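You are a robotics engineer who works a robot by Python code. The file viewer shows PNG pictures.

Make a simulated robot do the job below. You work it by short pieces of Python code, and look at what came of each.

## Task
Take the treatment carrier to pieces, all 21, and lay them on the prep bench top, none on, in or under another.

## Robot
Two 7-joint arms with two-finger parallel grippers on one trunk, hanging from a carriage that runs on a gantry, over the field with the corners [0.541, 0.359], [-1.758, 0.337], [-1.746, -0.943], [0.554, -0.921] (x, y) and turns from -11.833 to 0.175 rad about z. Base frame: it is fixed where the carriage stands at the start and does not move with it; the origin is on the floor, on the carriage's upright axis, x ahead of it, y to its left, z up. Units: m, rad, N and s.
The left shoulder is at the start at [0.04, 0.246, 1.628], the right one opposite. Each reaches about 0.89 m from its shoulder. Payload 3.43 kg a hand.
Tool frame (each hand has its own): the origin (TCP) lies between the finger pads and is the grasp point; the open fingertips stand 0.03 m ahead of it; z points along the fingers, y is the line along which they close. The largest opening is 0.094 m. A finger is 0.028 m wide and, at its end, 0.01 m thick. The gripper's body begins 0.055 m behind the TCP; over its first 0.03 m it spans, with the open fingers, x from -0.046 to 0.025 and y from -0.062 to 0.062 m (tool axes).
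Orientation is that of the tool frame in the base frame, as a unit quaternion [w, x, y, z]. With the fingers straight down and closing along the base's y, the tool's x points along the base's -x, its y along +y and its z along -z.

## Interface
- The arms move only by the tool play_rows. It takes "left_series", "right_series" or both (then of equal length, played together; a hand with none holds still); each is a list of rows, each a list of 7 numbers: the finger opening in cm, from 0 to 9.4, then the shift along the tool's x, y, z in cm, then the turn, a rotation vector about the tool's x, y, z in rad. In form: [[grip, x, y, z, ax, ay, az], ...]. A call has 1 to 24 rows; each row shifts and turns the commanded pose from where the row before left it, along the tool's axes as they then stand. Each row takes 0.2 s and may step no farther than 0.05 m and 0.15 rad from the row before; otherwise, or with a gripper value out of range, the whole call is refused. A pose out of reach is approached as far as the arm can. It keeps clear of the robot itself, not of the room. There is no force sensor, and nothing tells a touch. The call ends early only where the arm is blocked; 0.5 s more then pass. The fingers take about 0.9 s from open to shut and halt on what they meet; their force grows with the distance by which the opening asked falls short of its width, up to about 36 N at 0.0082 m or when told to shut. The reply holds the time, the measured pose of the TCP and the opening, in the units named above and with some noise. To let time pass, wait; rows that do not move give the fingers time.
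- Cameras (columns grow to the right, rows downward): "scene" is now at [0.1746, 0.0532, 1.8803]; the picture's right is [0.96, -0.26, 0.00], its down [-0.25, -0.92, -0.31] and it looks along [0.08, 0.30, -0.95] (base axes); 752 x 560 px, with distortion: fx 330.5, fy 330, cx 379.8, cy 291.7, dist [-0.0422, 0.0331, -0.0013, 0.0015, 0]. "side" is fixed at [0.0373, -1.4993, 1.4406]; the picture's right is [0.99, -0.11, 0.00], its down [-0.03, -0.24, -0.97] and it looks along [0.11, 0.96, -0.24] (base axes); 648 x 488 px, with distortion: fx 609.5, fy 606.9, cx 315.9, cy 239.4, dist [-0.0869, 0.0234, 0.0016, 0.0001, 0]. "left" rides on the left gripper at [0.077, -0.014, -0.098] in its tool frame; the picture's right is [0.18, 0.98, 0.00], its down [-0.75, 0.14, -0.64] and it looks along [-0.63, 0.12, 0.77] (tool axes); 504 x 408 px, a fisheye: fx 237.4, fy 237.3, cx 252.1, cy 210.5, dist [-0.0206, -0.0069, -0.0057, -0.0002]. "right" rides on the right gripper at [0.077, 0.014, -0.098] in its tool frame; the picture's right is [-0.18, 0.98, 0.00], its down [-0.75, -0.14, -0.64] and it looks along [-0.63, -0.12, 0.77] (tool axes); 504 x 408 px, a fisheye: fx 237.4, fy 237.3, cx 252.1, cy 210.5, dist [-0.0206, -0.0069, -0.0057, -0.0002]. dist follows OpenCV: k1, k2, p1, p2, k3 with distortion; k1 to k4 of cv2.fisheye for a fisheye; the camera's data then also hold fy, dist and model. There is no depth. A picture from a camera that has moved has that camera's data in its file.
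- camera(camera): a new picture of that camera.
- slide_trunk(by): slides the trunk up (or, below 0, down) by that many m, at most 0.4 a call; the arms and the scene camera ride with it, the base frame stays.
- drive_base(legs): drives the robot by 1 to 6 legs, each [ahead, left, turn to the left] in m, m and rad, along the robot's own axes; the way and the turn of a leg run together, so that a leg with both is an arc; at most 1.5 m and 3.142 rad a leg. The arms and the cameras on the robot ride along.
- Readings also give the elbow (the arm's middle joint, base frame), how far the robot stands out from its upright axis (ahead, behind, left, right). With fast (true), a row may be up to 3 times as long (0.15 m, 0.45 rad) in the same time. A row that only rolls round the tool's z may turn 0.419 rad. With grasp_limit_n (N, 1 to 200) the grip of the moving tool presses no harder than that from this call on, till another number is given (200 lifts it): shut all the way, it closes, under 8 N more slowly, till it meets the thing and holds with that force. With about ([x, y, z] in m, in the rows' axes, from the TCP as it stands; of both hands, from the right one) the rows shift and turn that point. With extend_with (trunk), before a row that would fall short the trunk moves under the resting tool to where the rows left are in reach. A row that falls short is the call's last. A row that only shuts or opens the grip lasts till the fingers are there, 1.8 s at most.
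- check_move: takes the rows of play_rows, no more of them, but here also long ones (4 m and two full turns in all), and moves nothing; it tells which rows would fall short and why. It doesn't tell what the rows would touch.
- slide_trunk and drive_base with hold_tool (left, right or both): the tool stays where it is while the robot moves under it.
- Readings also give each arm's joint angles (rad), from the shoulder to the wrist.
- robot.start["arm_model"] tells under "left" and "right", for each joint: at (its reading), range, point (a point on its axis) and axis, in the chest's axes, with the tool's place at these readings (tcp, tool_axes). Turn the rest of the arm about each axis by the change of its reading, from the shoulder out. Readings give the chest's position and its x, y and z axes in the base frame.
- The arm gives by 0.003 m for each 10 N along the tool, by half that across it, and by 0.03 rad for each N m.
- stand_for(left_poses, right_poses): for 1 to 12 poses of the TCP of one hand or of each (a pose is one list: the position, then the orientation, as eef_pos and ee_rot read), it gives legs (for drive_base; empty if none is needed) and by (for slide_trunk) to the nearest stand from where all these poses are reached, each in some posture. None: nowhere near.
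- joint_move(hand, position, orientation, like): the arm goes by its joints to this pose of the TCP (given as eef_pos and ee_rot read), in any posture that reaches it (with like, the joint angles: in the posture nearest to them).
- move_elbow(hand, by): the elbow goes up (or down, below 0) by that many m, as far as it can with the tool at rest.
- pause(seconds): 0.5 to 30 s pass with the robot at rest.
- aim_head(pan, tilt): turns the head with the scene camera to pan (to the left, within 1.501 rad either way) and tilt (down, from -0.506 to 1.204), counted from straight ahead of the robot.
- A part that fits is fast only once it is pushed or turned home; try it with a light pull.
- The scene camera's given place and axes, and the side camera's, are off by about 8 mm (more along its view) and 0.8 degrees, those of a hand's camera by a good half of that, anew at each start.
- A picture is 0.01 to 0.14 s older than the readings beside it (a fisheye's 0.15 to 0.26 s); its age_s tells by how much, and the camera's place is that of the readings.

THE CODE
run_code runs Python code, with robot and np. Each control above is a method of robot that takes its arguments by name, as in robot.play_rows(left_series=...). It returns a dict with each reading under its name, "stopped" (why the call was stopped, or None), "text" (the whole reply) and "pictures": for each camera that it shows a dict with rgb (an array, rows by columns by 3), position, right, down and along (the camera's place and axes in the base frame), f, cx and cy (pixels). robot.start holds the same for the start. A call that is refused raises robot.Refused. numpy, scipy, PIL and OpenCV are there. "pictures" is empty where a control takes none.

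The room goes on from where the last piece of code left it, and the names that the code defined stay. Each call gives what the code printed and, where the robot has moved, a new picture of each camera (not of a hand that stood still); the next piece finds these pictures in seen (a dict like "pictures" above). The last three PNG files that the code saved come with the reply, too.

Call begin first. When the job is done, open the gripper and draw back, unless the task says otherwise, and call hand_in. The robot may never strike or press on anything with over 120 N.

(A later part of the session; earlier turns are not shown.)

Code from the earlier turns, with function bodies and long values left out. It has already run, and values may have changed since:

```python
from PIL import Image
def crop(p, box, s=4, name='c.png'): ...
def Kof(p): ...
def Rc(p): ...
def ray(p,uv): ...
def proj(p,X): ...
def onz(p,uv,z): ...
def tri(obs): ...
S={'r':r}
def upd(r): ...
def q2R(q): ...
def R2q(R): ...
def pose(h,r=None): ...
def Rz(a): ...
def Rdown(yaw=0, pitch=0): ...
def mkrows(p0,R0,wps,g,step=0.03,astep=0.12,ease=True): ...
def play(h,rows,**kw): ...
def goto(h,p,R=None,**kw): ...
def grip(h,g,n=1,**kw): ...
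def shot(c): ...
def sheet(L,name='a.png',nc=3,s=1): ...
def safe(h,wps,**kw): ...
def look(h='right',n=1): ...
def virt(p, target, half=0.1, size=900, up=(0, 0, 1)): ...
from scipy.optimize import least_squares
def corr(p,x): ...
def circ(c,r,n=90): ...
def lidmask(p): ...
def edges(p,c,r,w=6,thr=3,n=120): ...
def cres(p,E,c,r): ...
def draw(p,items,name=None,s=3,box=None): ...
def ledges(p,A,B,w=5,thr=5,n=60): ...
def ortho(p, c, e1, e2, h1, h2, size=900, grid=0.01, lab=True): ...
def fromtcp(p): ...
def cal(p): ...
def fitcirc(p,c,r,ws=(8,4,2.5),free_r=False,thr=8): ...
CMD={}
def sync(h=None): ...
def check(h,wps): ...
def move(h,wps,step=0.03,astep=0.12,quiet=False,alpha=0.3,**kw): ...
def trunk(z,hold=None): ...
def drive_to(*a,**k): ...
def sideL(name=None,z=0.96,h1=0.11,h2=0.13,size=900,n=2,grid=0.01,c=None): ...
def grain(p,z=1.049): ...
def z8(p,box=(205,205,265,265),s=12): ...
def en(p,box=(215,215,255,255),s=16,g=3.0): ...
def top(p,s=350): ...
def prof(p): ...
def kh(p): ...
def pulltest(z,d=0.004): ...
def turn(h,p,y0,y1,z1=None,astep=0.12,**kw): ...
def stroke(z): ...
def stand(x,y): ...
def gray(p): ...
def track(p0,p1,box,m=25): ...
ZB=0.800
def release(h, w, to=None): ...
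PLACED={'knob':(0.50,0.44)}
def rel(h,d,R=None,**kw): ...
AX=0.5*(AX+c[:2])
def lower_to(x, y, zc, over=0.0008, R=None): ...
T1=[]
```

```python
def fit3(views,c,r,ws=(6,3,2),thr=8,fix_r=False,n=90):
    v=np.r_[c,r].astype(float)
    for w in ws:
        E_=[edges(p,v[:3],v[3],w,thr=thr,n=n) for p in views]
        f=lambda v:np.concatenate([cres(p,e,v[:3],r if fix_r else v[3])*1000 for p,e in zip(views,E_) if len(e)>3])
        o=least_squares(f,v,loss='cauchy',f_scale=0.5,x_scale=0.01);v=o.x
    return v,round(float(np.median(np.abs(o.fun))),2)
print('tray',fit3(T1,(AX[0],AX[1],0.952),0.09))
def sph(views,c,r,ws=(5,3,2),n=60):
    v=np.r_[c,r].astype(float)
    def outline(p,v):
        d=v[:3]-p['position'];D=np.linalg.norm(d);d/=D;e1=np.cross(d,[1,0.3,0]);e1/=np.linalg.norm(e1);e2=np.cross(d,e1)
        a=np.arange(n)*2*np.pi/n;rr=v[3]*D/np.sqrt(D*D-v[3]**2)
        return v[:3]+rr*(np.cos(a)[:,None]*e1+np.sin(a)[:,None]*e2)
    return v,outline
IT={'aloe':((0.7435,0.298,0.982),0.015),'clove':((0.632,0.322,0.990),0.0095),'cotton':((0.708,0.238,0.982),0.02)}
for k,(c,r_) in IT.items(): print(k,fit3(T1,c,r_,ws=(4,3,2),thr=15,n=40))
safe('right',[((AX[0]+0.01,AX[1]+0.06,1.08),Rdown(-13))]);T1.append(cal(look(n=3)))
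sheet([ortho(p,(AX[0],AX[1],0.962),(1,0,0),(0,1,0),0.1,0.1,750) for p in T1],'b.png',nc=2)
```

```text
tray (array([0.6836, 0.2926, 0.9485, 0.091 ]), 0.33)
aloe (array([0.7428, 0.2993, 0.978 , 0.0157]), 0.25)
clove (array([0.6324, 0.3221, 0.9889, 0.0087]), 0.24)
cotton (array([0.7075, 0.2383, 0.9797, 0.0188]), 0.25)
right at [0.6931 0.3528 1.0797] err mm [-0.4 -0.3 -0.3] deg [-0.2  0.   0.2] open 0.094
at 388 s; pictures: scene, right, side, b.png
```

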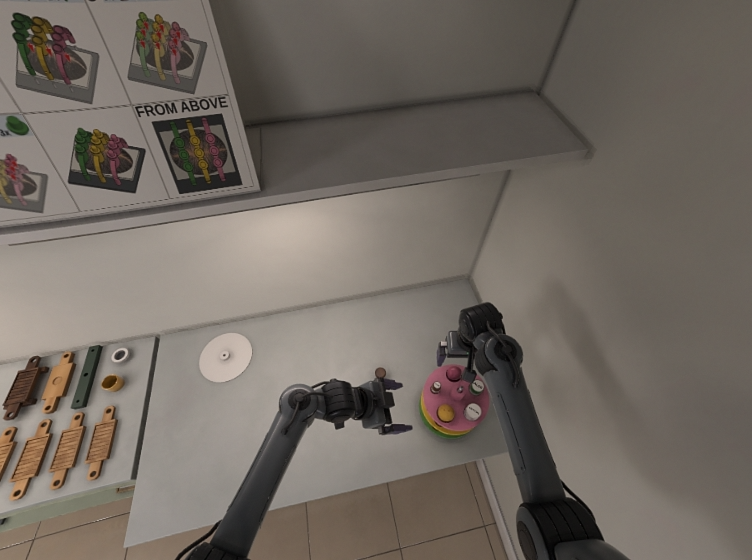

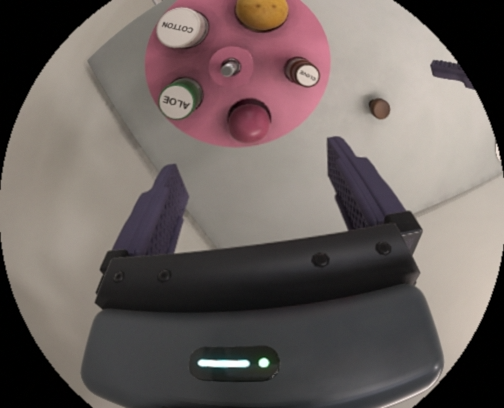

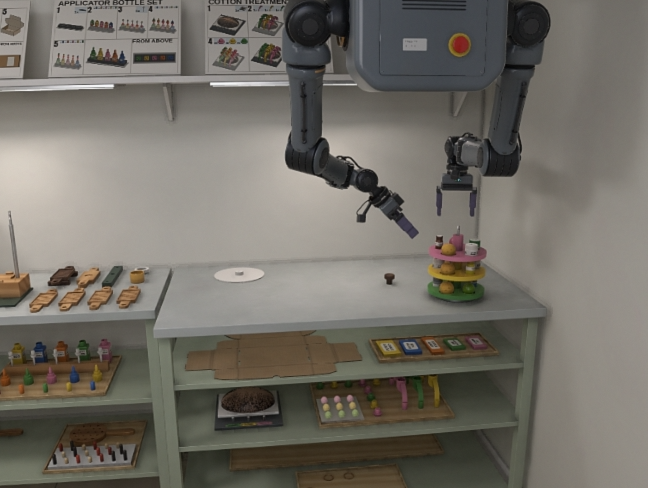

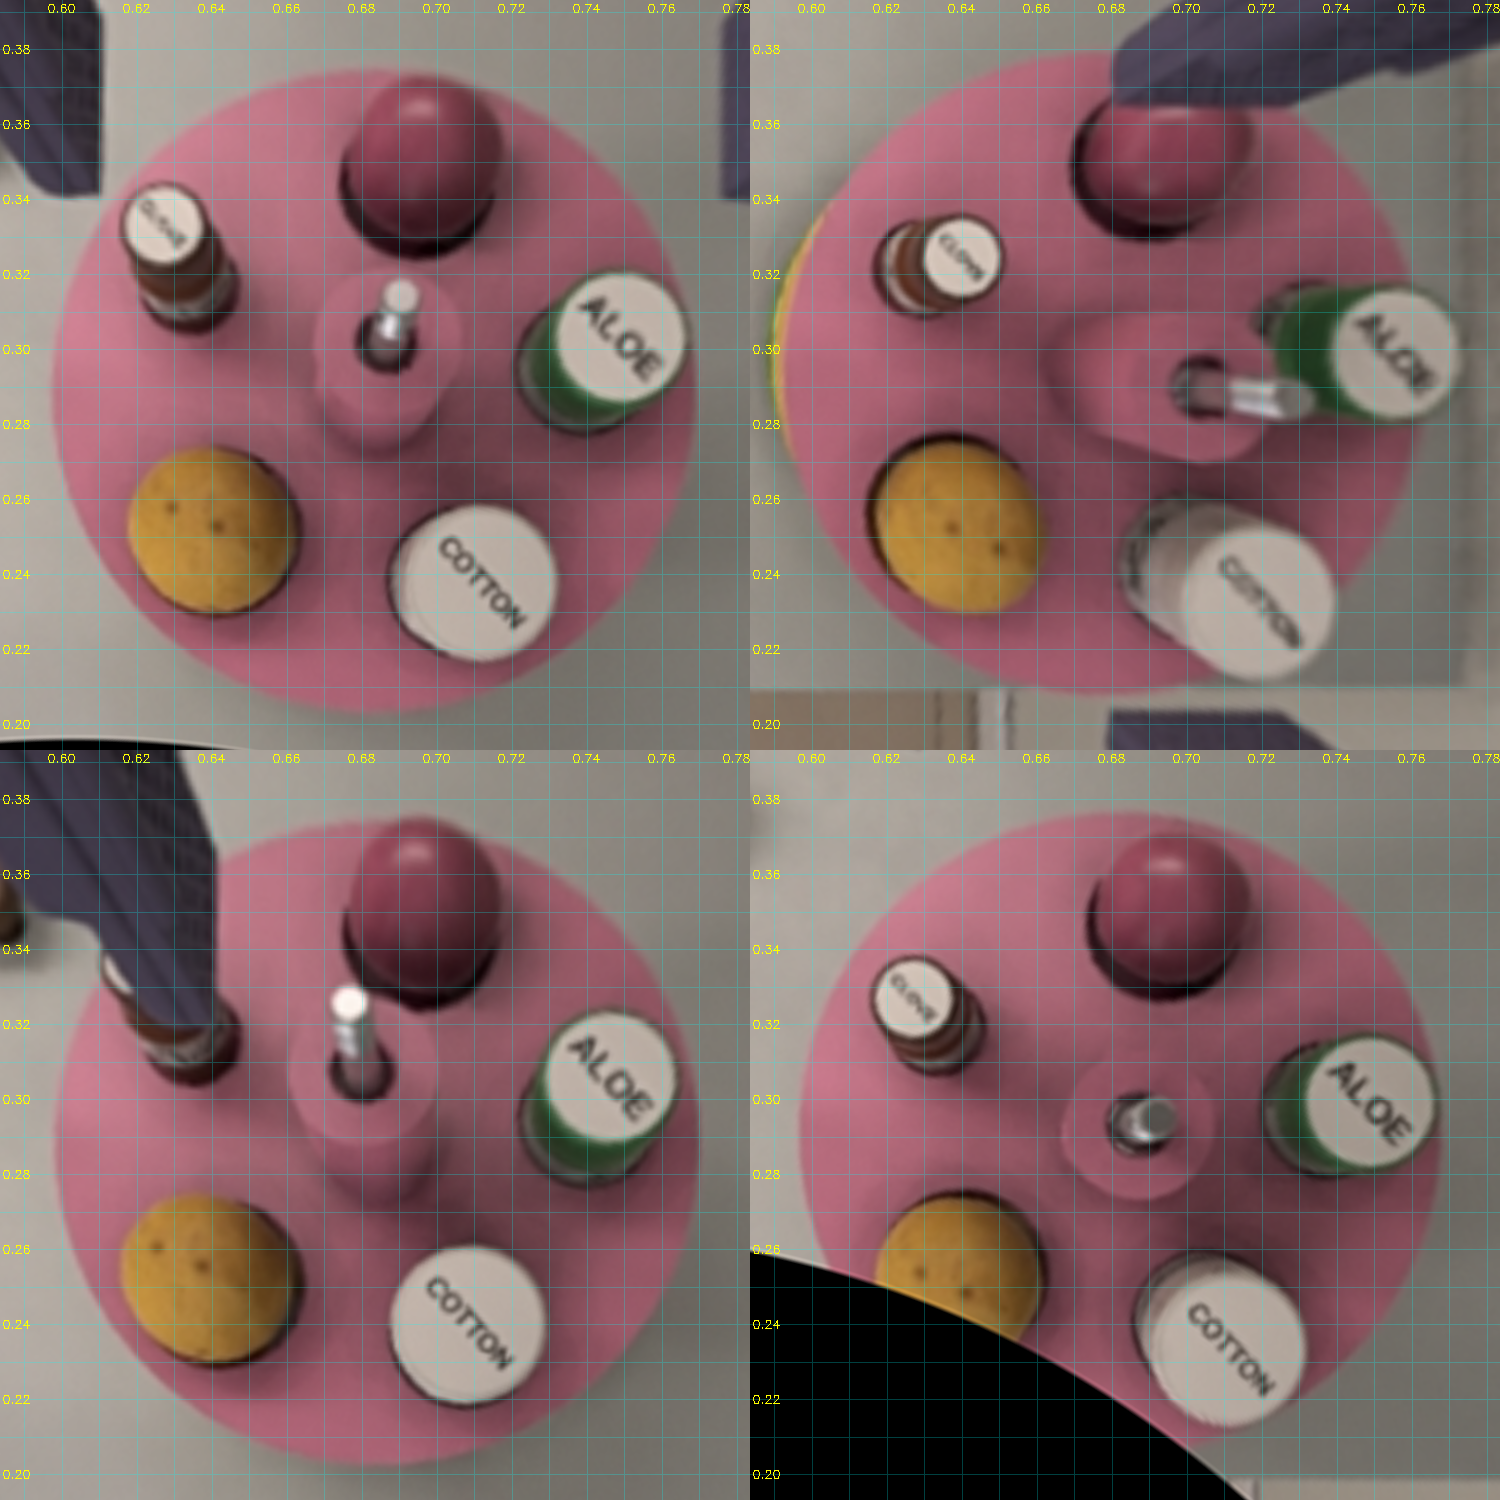

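```python
def yaw_now():
    R=CMD['right'][1];return np.degrees(np.arctan2(R[0,0],-R[1,0]))
def fly(p,yaw,step=0.03,astep=0.13):
    y0=yaw_now();p0=CMD['right'][0];p=np.array(p,float);n=int(max(1,np.ceil(abs(yaw-y0)/100)))
    return safe('right',[(p0+(p-p0)*(i+1)/n,Rdown(y0+(yaw-y0)*(i+1)/n)) for i in range(n)],step=step,astep=astep,quiet=True)
def approach(xy,yaw,z,w,zsafe):
    grip('right',w*100+1.6)
    fly((xy[0],xy[1],zsafe),yaw)
    safe('right',[((xy[0],xy[1],z+0.045),None)],quiet=True,alpha=0.5)
    return safe('right',[((xy[0],xy[1],z),None)],step=0.008)
def take(xy,z,zsafe,F=9):
    r=grip('right',0,grasp_limit_n=F);w=r['right_opening'];zg=pose('right')[0][2];pg=look()
    goto('right',(xy[0],xy[1],z+0.02),None,step=0.004)
    safe('right',[((xy[0],xy[1],zsafe),None)],step=0.02,quiet=True)
    print('held',w,S['r']['right_opening'],'z at grasp',zg);return w,zg,pg
trunk(1.62)
safe('left',[((0.50,0.29,1.05),Rdown(-90,42))])
xy=(0.7075,0.2383)
approach(xy,23,0.988,0.041,1.10)
I0=sideL(z=0.99,h1=0.1,h2=0.07,size=750)
```

```text
chest [0.4222, -0.1527, 1.6197] None []
left at [0.4993 0.2907 1.0498] err mm [-0.7  0.7 -0.2] deg [ 0.1 -0.1 -0.2] open 0.0941
right grip 5.700000000000001 -> 0.0584
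right at [0.7068 0.2371 0.9875] err mm [-0.7 -1.2 -0.5] deg [ 0.   0.  -0.1] open 0.0572
at 398 s; pictures: scene, right, left, side
```

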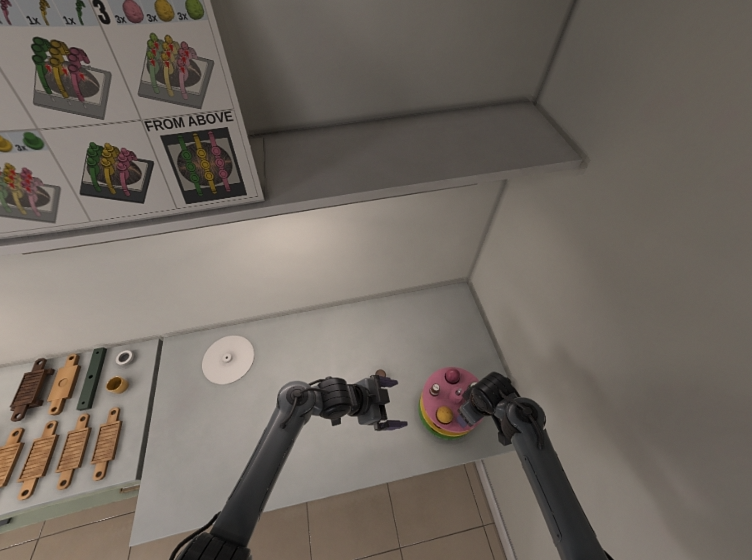

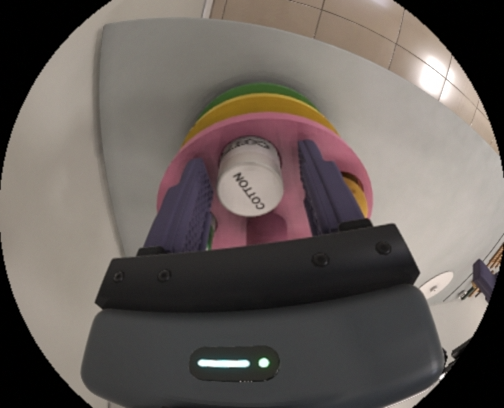

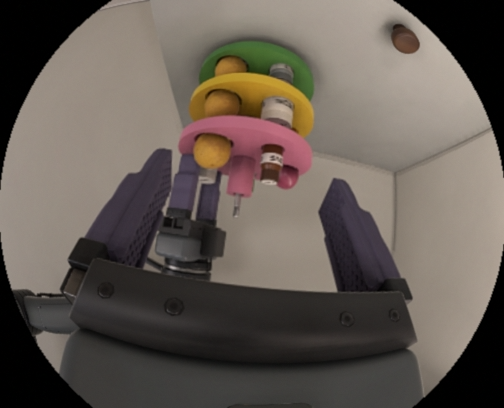

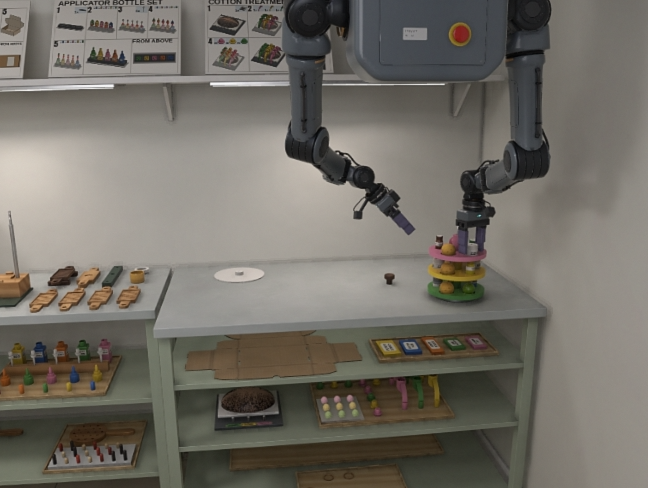

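```python
w,zg,pg=take(xy,0.988,1.10)
def show(name='a.png',z=1.10):
    fly((AX[0],AX[1],z),-90)
    p=cal(look('left',3));t=pose('right')[0]
    q=dict(p);q['position']=p['position']-t   # grid relative to the right TCP
    im=ortho(q,(0,0,-0.03),(0,-1,0),(0,0,1),0.05,0.05,700)
    if name: Image.fromarray(im).save(name)
    print('cam rel',q['position']);return im
I=show()
```

```text
right grip 0 -> 0.0372
right at [0.7082 0.2385 1.0063] err mm [ 0.7  0.2 -1.7] deg [0.1 0.1 0.4] open 0.0372
held 0.0372 0.0372 z at grasp 0.9878
cam rel [-0.2972 -0.015  -0.0287]
at 409 s; pictures: scene, right, side, a.png
```

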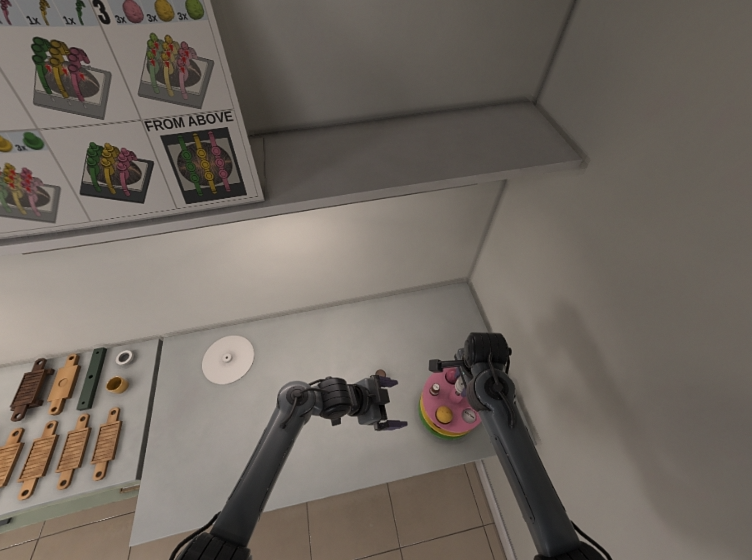

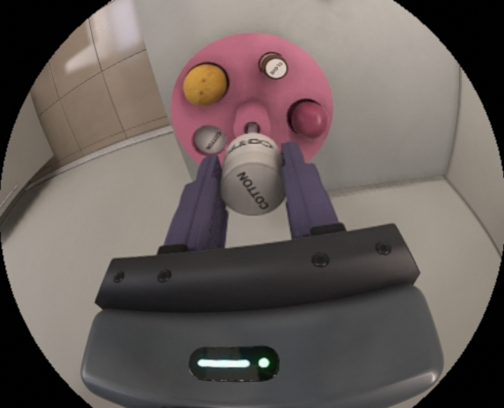

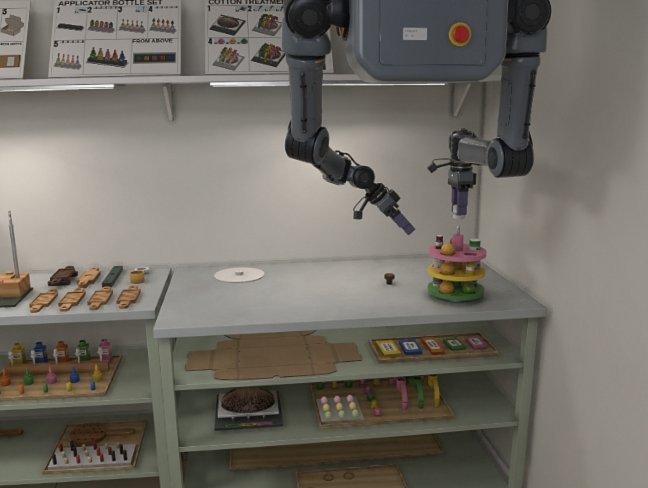

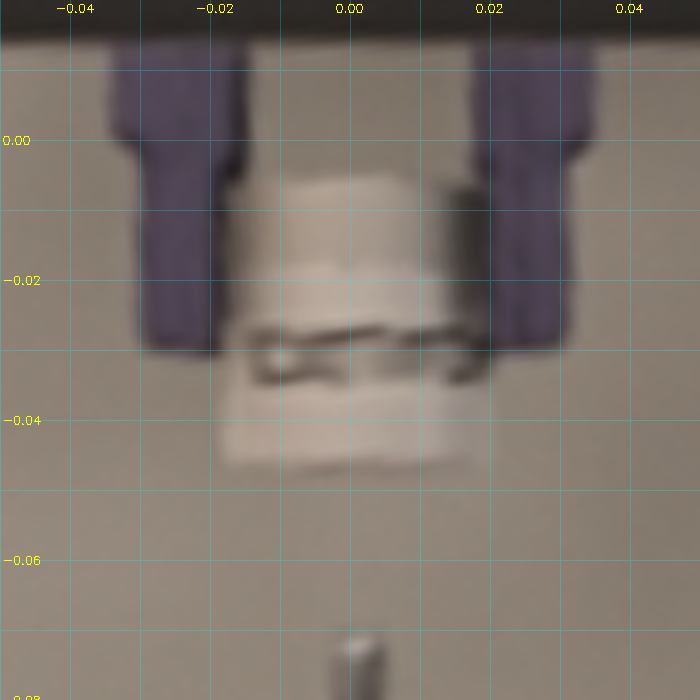

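```python
def place(name,x,y,off,w,over=0.0003,ztrunk=1.50):
    stand(x,y)
    if abs(S['r']['chest position'][2]-ztrunk)>0.01: trunk(ztrunk)
    lower_to(x,y,ZB+off,over,Rdown(-90))
    a=sideL(z=0.83,h1=0.06,h2=0.05,c=(x,y),n=1,size=500)
    release('right',w+0.001)
    goto('right',(x,y,ZB+off+0.045),None,step=0.008,quiet=True)
    safe('right',[((x,y,0.98),None)],quiet=True)
    b=sideL(z=0.83,h1=0.06,h2=0.05,c=(x,y),n=1,size=500)
    p=cal(look());c=ortho(p,(x,y,0.83),(1,0,0),(0,1,0),0.06,0.05,500)
    PLACED[name]=(x,y);return [a,b,c]
def home():
    trunk(1.62);stand(*AX)
    safe('left',[((0.50,0.29,1.05),Rdown(-90,42))],quiet=True)
sheet(place('cotton',0.0,0.21,0.0455,0.038),'b.png')
home()
xy=(0.7428,0.2993)
approach(xy,-85,0.986,0.034,1.10)
```

```text
base [-0.2615, -0.2388, 1.576] None
chest [-0.2645, -0.2376, 1.4996] None []
right at [0.0005 0.2108 0.8459] err mm [0.5 0.8 0.7] deg [ 0.1 -0.   0.1] open 0.0372
right grip 5.9 -> 0.0592
chest [-0.2632, -0.237, 1.6194] None []
base [0.4112, -0.1481, 1.561] None
right grip 5.0 -> 0.0502
right at [0.7416 0.3    0.9861] err mm [-1.2  0.7  0.1] deg [ 0.1  0.  -0.1] open 0.0502
at 440 s; pictures: scene, right, left, side, b.png
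```

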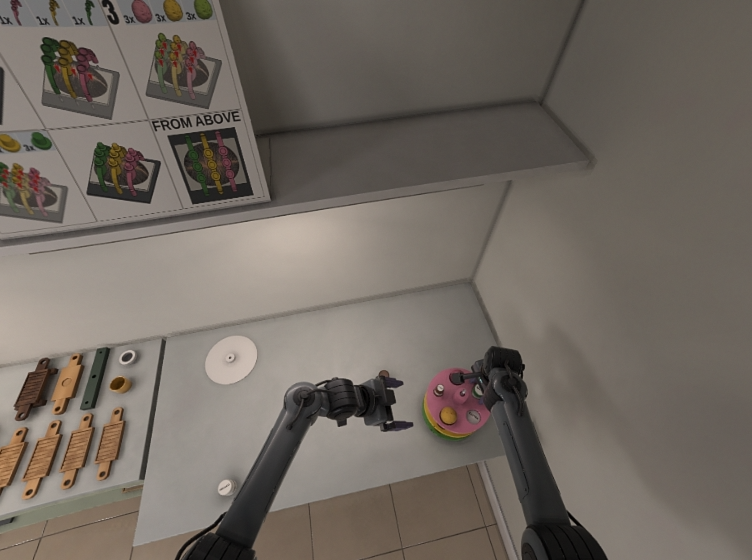

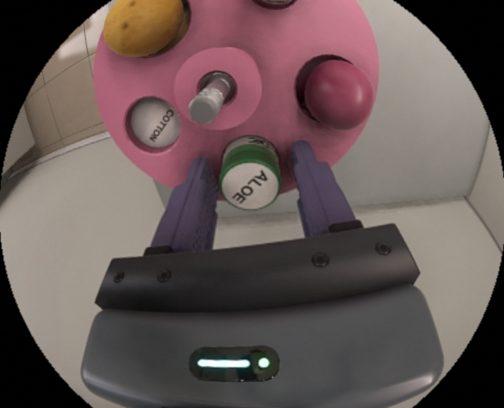

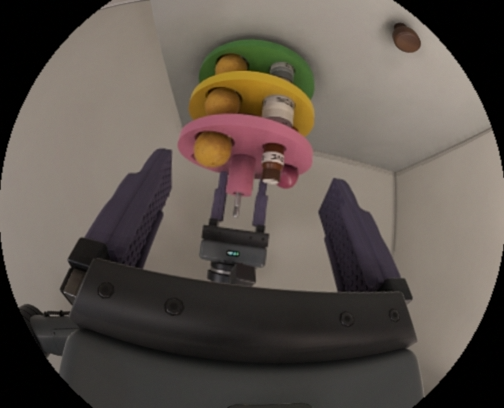

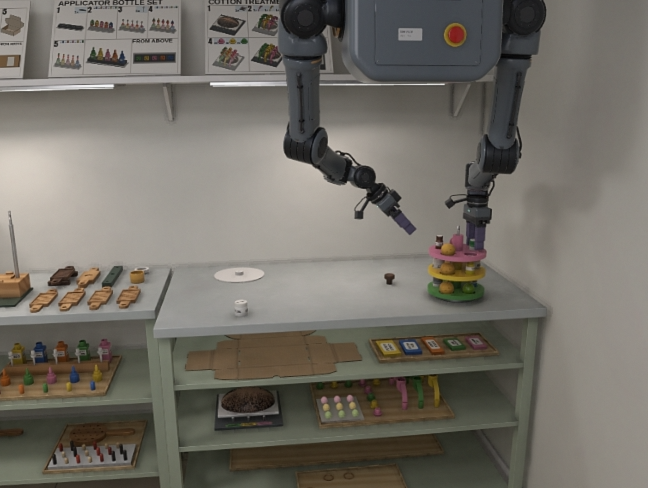

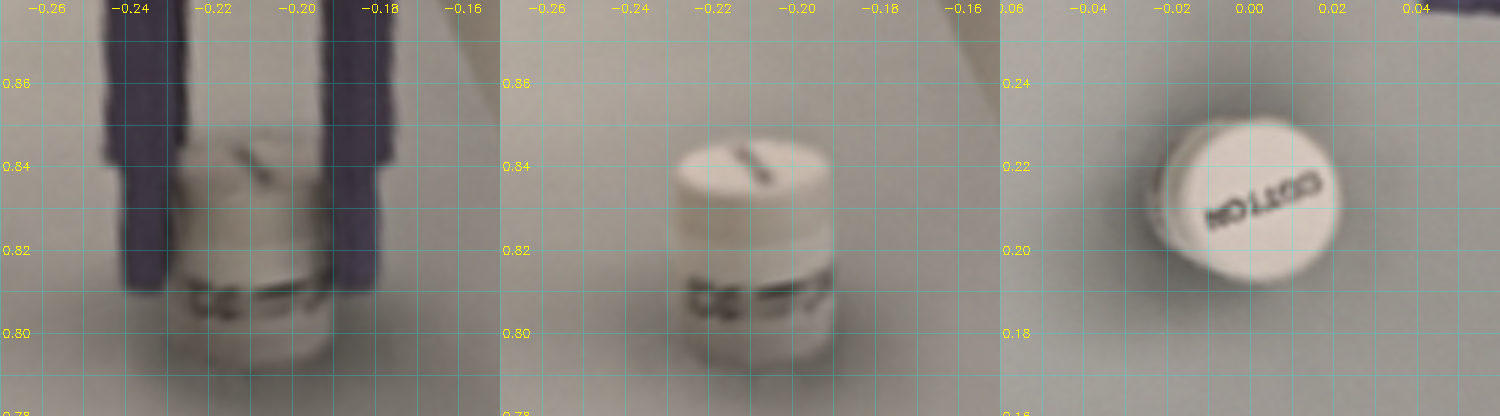

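```python
w,zg,pg=take(xy,0.986,1.10)
I=show()
```

```text
right grip 0 -> 0.0341
right at [0.7422 0.2994 1.0065] err mm [-0.6  0.1  0.5] deg [0.1 0.  0.1] open 0.0341
held 0.0341 0.0341 z at grasp 0.9862
cam rel [-0.2937 -0.0166 -0.0273]
at 447 s; pictures: scene, right, side, a.png
```

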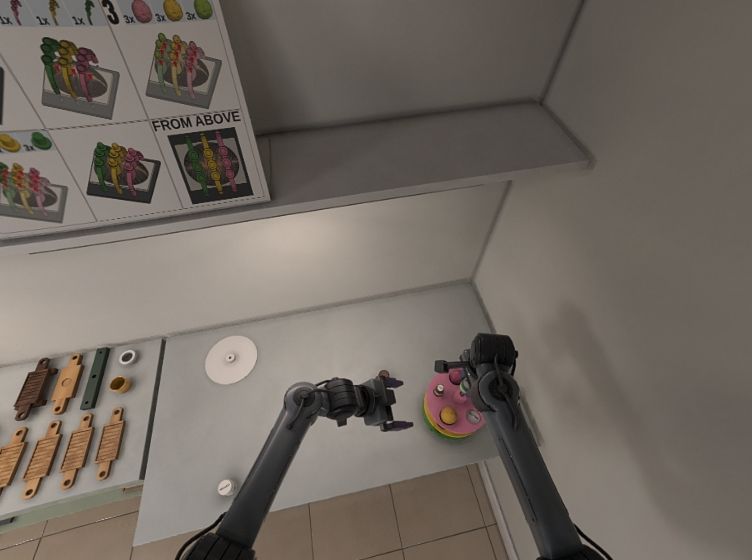

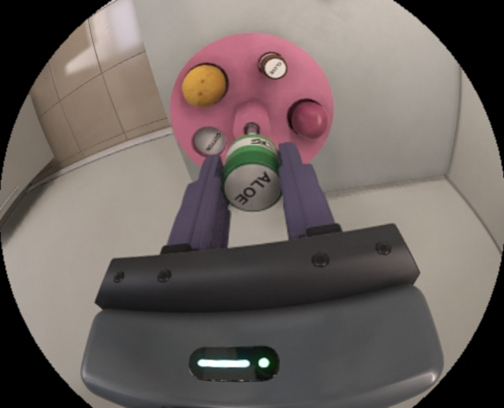

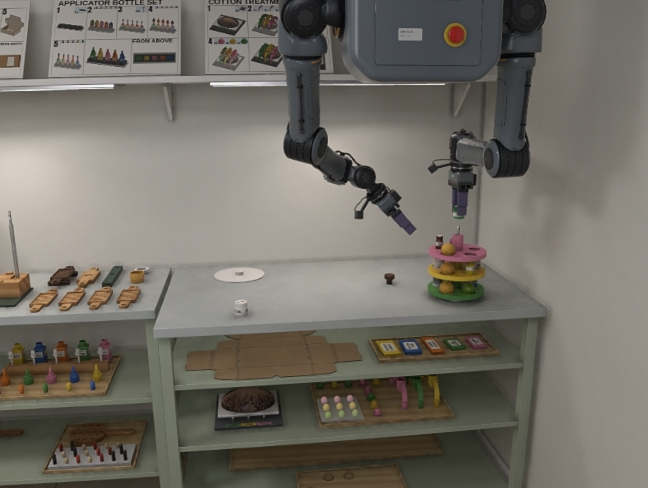

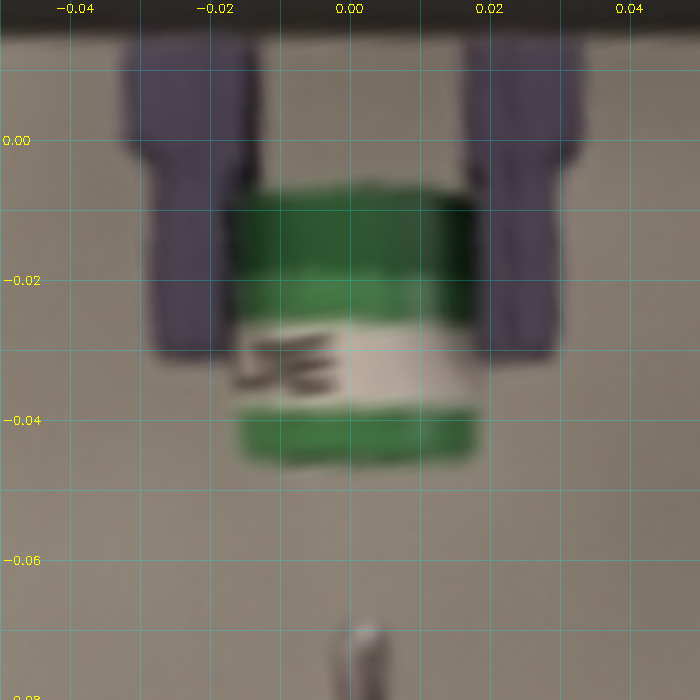

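```python
sheet(place('aloe',0.10,0.21,0.044,0.0345),'b.png')
home()
xy=(0.6324,0.3221)
approach(xy,59,0.986,0.027,1.10)
w,zg,pg=take(xy,0.986,1.10)
I=show()
```

```text
base [-0.155, -0.2314, 1.573] None
chest [-0.154, -0.2347, 1.4979] None []
right at [0.1009 0.2096 0.8437] err mm [ 0.9 -0.4 -0. ] deg [-0.  -0.  -0.1] open 0.0341
right grip 5.550000000000001 -> 0.0554
chest [-0.1536, -0.2354, 1.619] None []
base [0.4106, -0.151, 1.567] None
right grip 4.300000000000001 -> 0.0432
right at [0.6317 0.3224 0.9858] err mm [-0.7  0.3 -0.2] deg [ 0.  -0.   0.1] open 0.0432
right grip 0 -> 0.023
right at [0.6329 0.3219 1.0073] err mm [ 0.5 -0.2  1.3] deg [ 0.  -0.  -0.1] open 0.023
held 0.023 0.023 z at grasp 0.9856
cam rel [-0.2959 -0.0168 -0.0278]
at 494 s; pictures: scene, right, side, b.png, a.png
```

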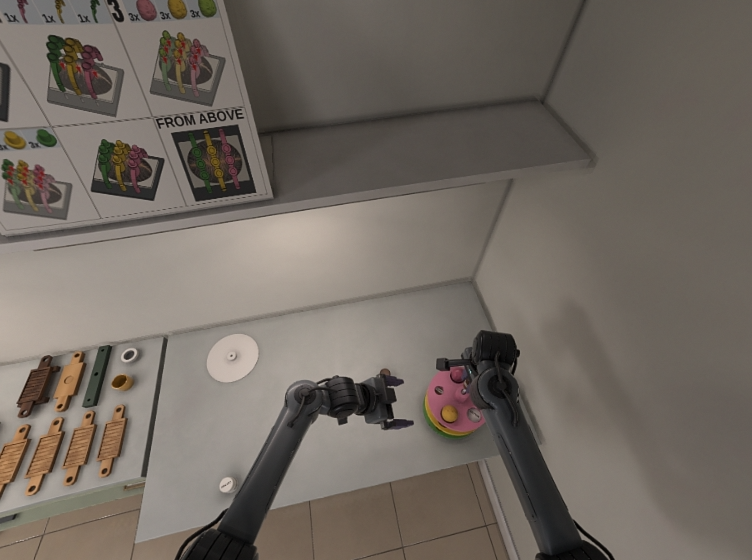

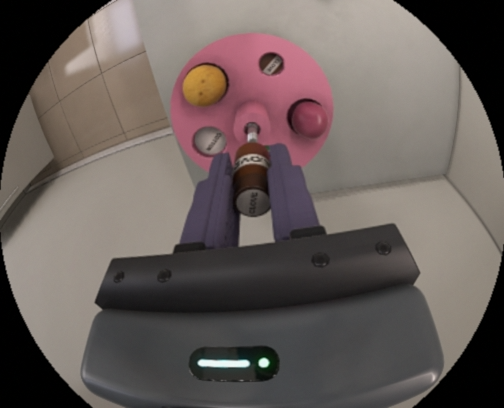

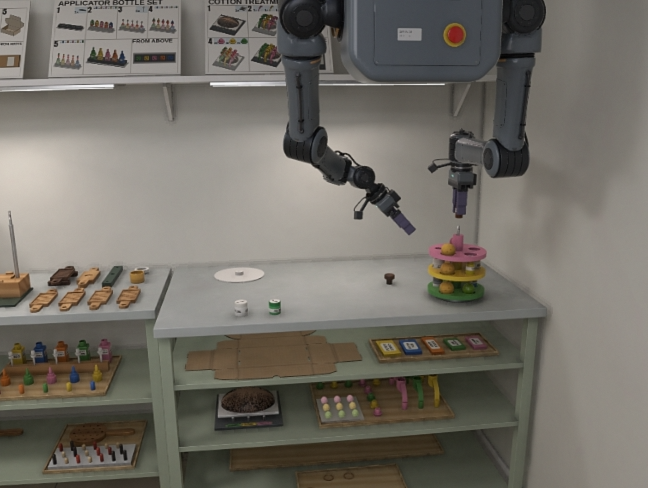

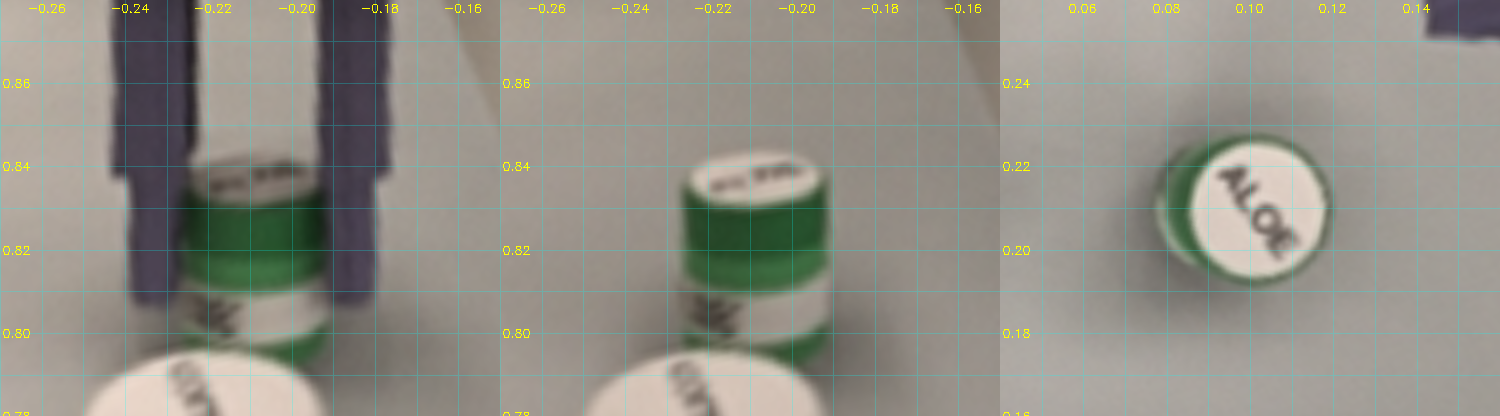

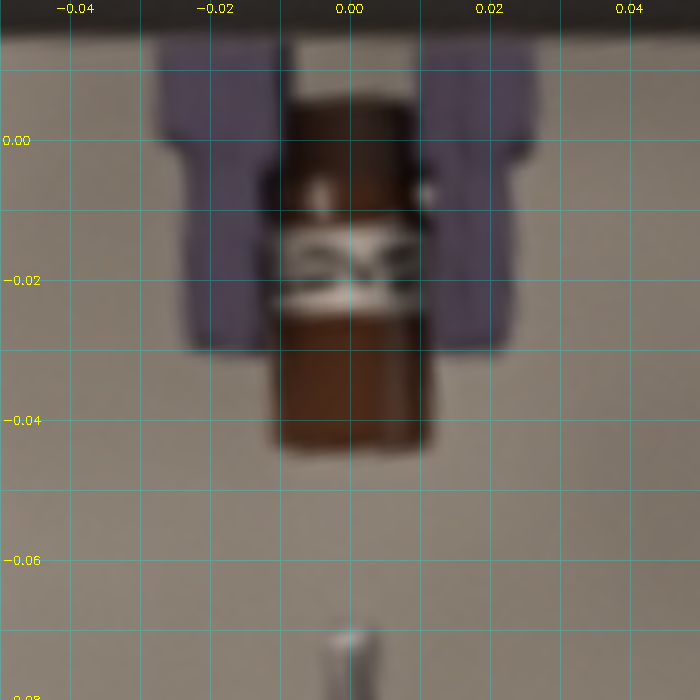

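```python
sheet(place('clove',0.20,0.21,0.0438,0.0235),'b.png')
home()
xy=(0.6395,0.252)
approach(xy,-49,0.9835,0.046,1.10)
I0=sideL('a.png',z=0.97,h1=0.07,h2=0.05,size=750,c=xy)
```

```text
base [-0.0671, -0.2348, 1.575] None
chest [-0.0703, -0.2346, 1.5] None []
right at [0.1996 0.2086 0.8436] err mm [-0.4 -1.4  0.1] deg [-0.  -0.   0.1] open 0.023
right grip 4.45 -> 0.0439
chest [-0.07, -0.2352, 1.6205] None []
base [0.412, -0.1449, 1.578] None
right grip 6.199999999999999 -> 0.062
right at [0.6399 0.2529 0.9854] err mm [0.4 0.9 1.9] deg [ 0.1 -0.1 -0.2] open 0.062
at 523 s; pictures: scene, right, side, b.png, a.png
```

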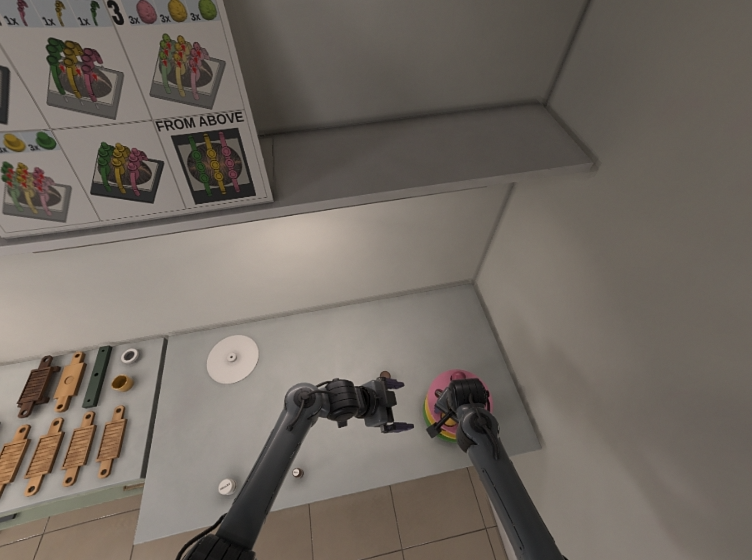

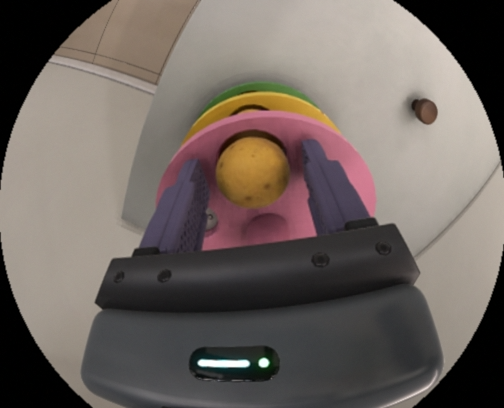

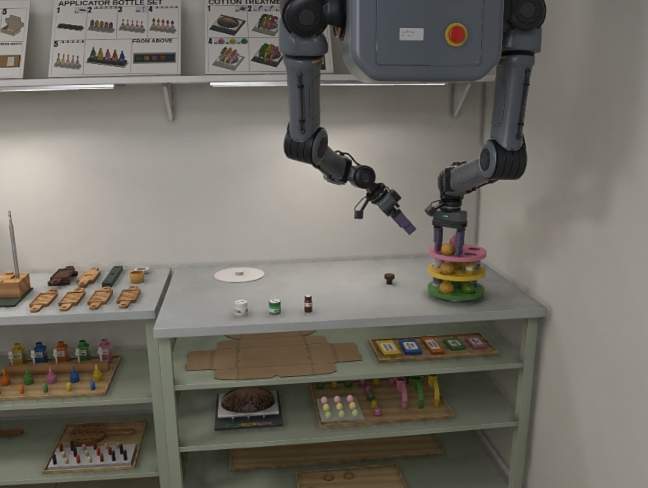

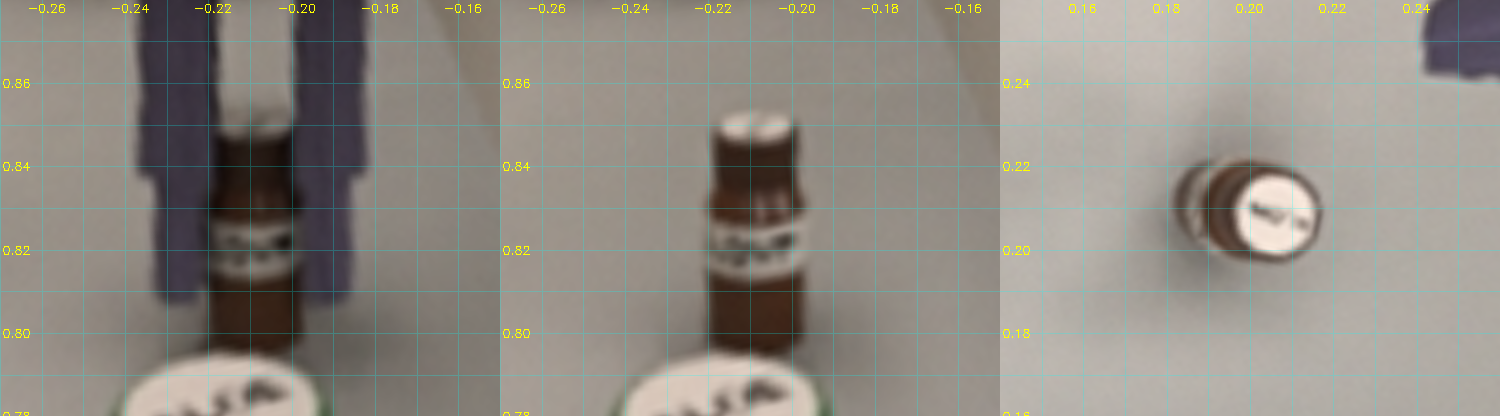

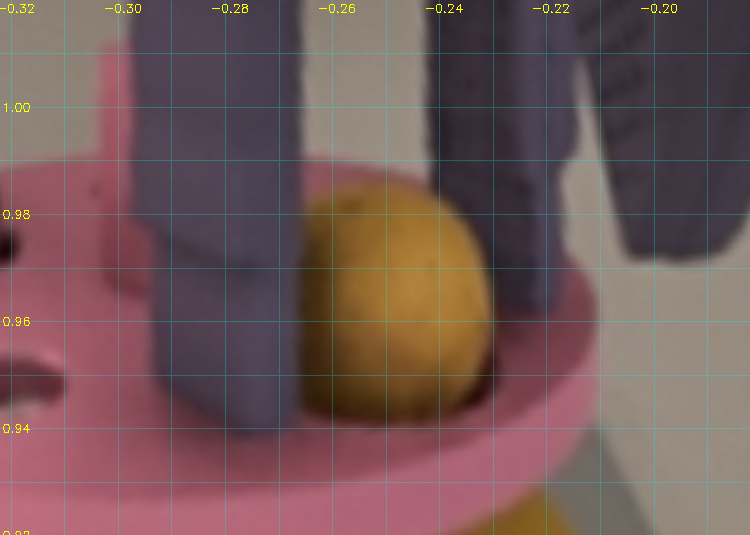

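```python
goto('right',(xy[0],xy[1],0.9835),None,step=0.002,alpha=0)
w,zg,pg=take(xy,0.9835,1.10,F=8)
I=show()
```

```text
right at [0.6402 0.2523 0.984 ] err mm [0.7 0.3 0.5] deg [ 0.1 -0.  -0.1] open 0.062
right grip 0 -> 0.0424
right at [0.6387 0.252  1.0031] err mm [-0.8  0.  -0.4] deg [0.  0.1 0.2] open 0.0424
held 0.0424 0.0424 z at grasp 0.9838
cam rel [-0.2937 -0.0164 -0.026 ]
at 532 s; pictures: scene, right, side, a.png
```

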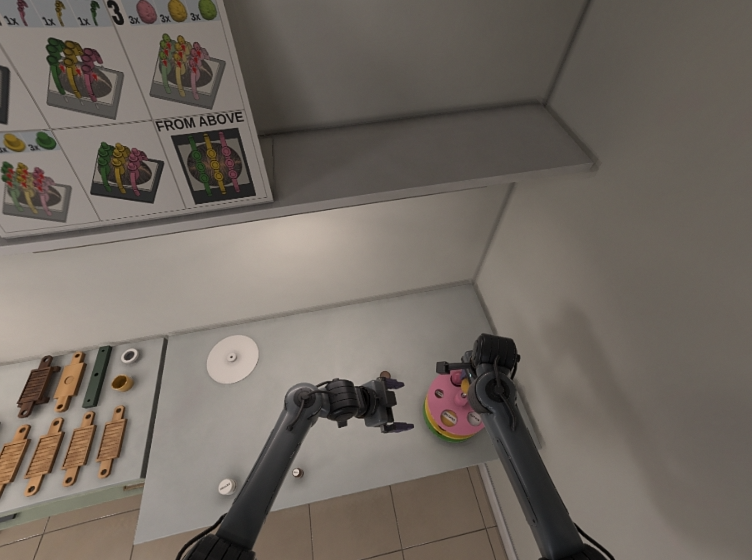

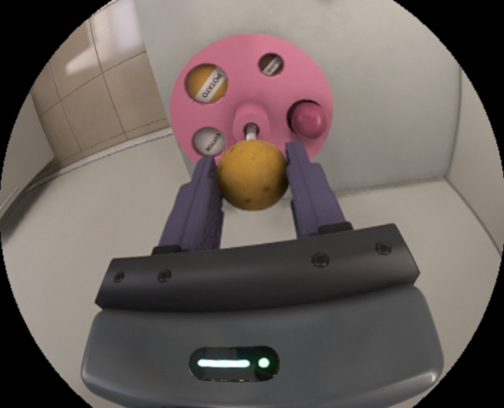

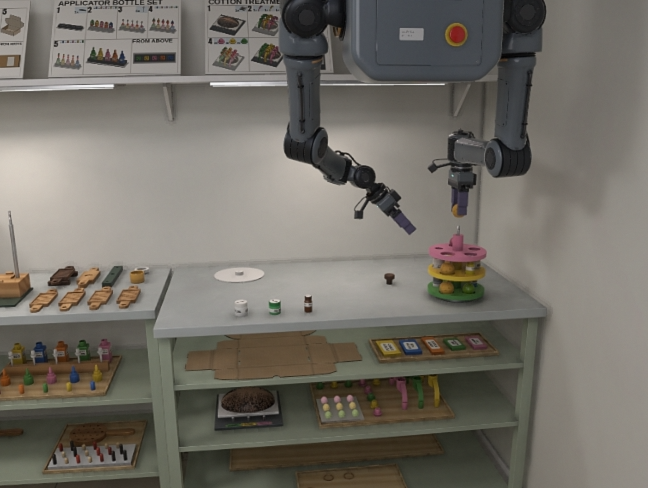

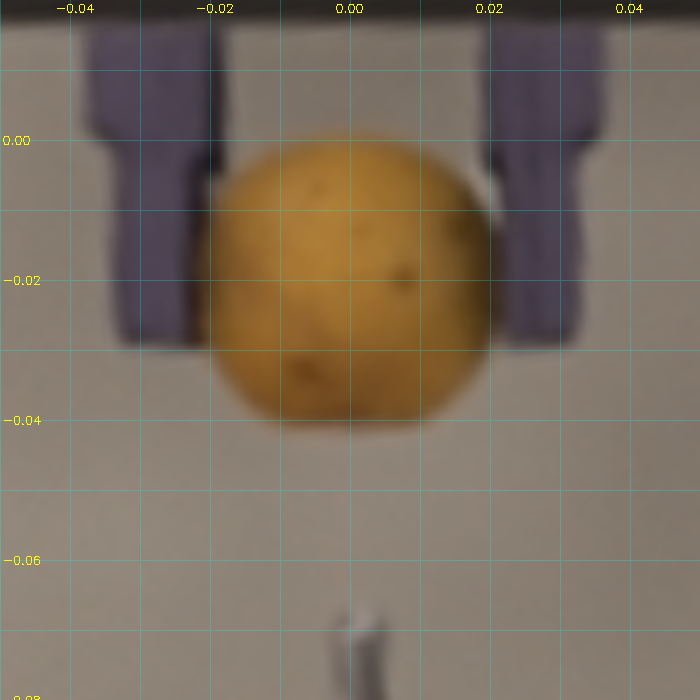

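```python
sheet(place('potato1',0.05,0.31,0.0416,0.043),'b.png')
home()
xy=(0.696,0.351)
approach(xy,-13,0.9835,0.040,1.10)
w,zg,pg=take(xy,0.9835,1.10,F=8)
I=show()
```

```text
base [-0.2152, -0.1278, 1.564] None
chest [-0.2113, -0.1266, 1.5001] None []
right at [0.0494 0.3099 0.8415] err mm [-0.6 -0.1  0.2] deg [-0.   0.  -0.1] open 0.0424
right grip 6.3999999999999995 -> 0.0646
chest [-0.2108, -0.1271, 1.6193] None []
base [0.4209, -0.143, 1.571] None
right grip 5.6 -> 0.0585
right at [0.6967 0.35   0.9835] err mm [ 0.7 -1.   0. ] deg [-0.1 -0.1  0. ] open 0.0614
right grip 0 -> 0.0397
right at [0.6966 0.3512 1.0049] err mm [0.6 0.2 1.4] deg [-0.1 -0.1  0. ] open 0.0397
right at [0.6962 0.3476 1.1009] err mm [ 0.2 -3.4  0.9] deg [-0. -0.  0.] open 0.0397
held 0.0397 0.0397 z at grasp 0.9841
cam rel [-0.2944 -0.0156 -0.0269]
at 574 s; pictures: scene, side, b.png, a.png
```

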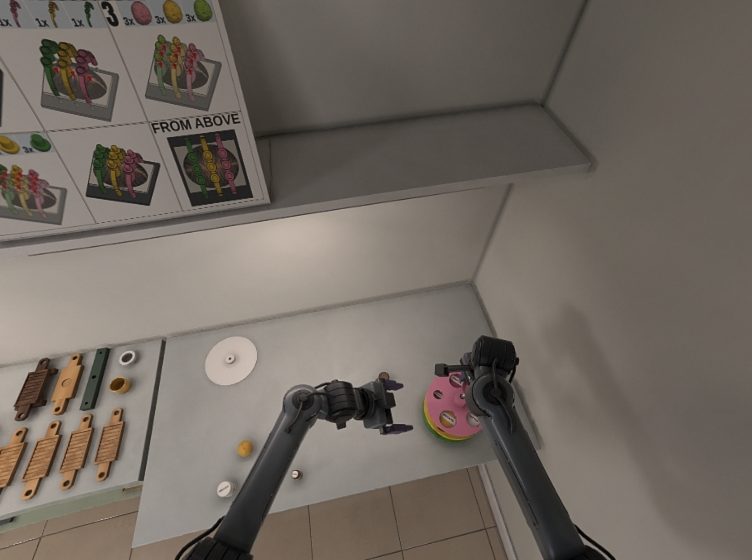

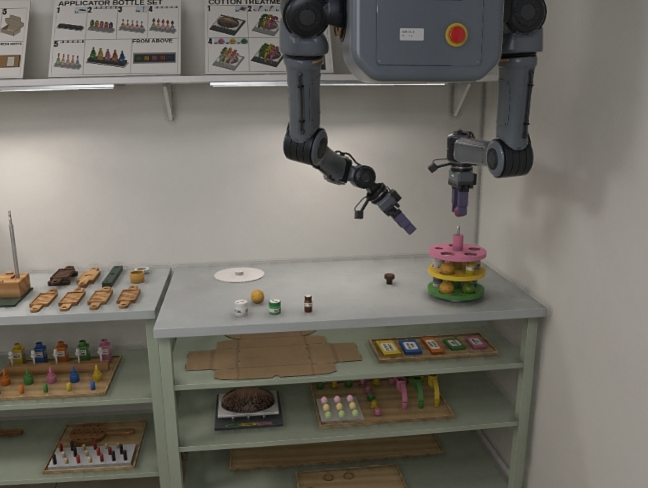

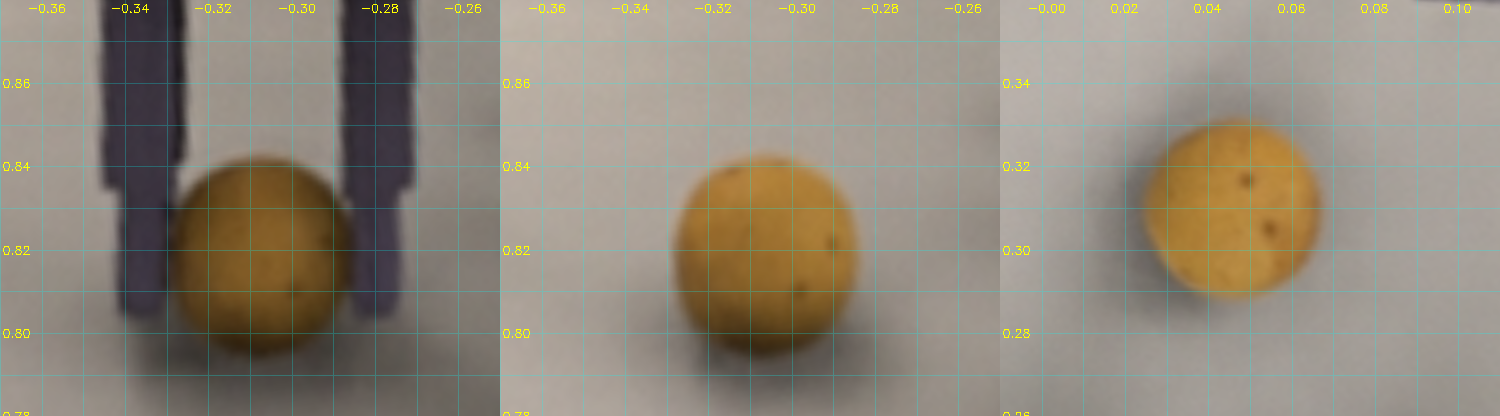

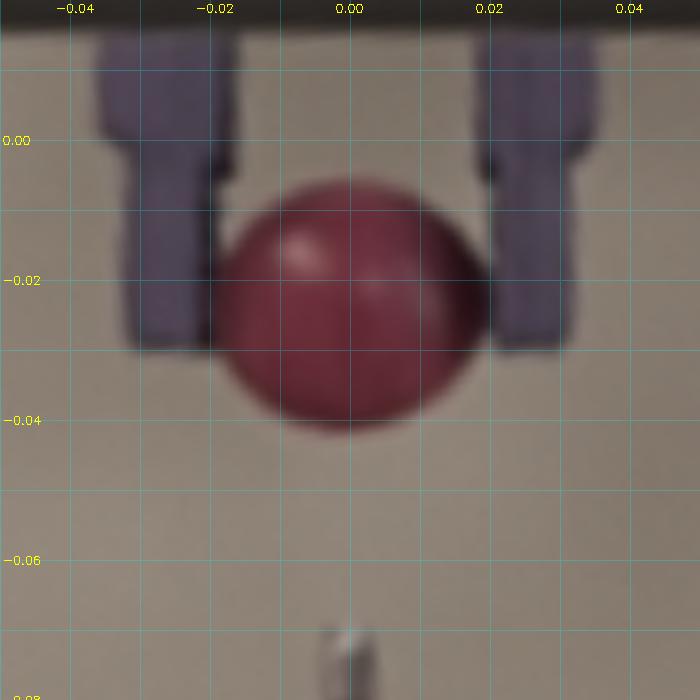

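```python
ims=place('onion',0.15,0.31,0.042,0.040)
upd(robot.pause(seconds=3))
ims.append(ortho(cal(look()),(0.15,0.31,0.83),(1,0,0),(0,1,0),0.06,0.05,500))
sheet(ims,'b.png',nc=2)
home()
grip('right',5.0)
fly((AX[0],AX[1],1.09),-90)
p=cal(look(n=2));print(fitcirc(p,(AX[0],AX[1],0.950),0.0905,free_r=True))
Image.fromarray(ortho(p,(AX[0],AX[1],0.95),(1,0,0),(0,1,0),0.1,0.1,800)).save('a.png')
```

```text
base [-0.1209, -0.1291, 1.57] None
chest [-0.1242, -0.1293, 1.498] None []
right at [0.1499 0.3113 0.8425] err mm [-0.1  1.3  0.8] deg [-0.  0. -0.] open 0.0397
right grip 6.1000000000000005 -> 0.0606
chest [-0.1229, -0.1298, 1.6195] None []
base [0.4086, -0.1474, 1.57] None
right grip 5.0 -> 0.0514
(array([0.6843, 0.2929, 0.95  ]), np.float64(0.09069454596539495), np.float64(0.27265606819748545), 105)
at 603 s; pictures: scene, right, side, b.png, a.png
```

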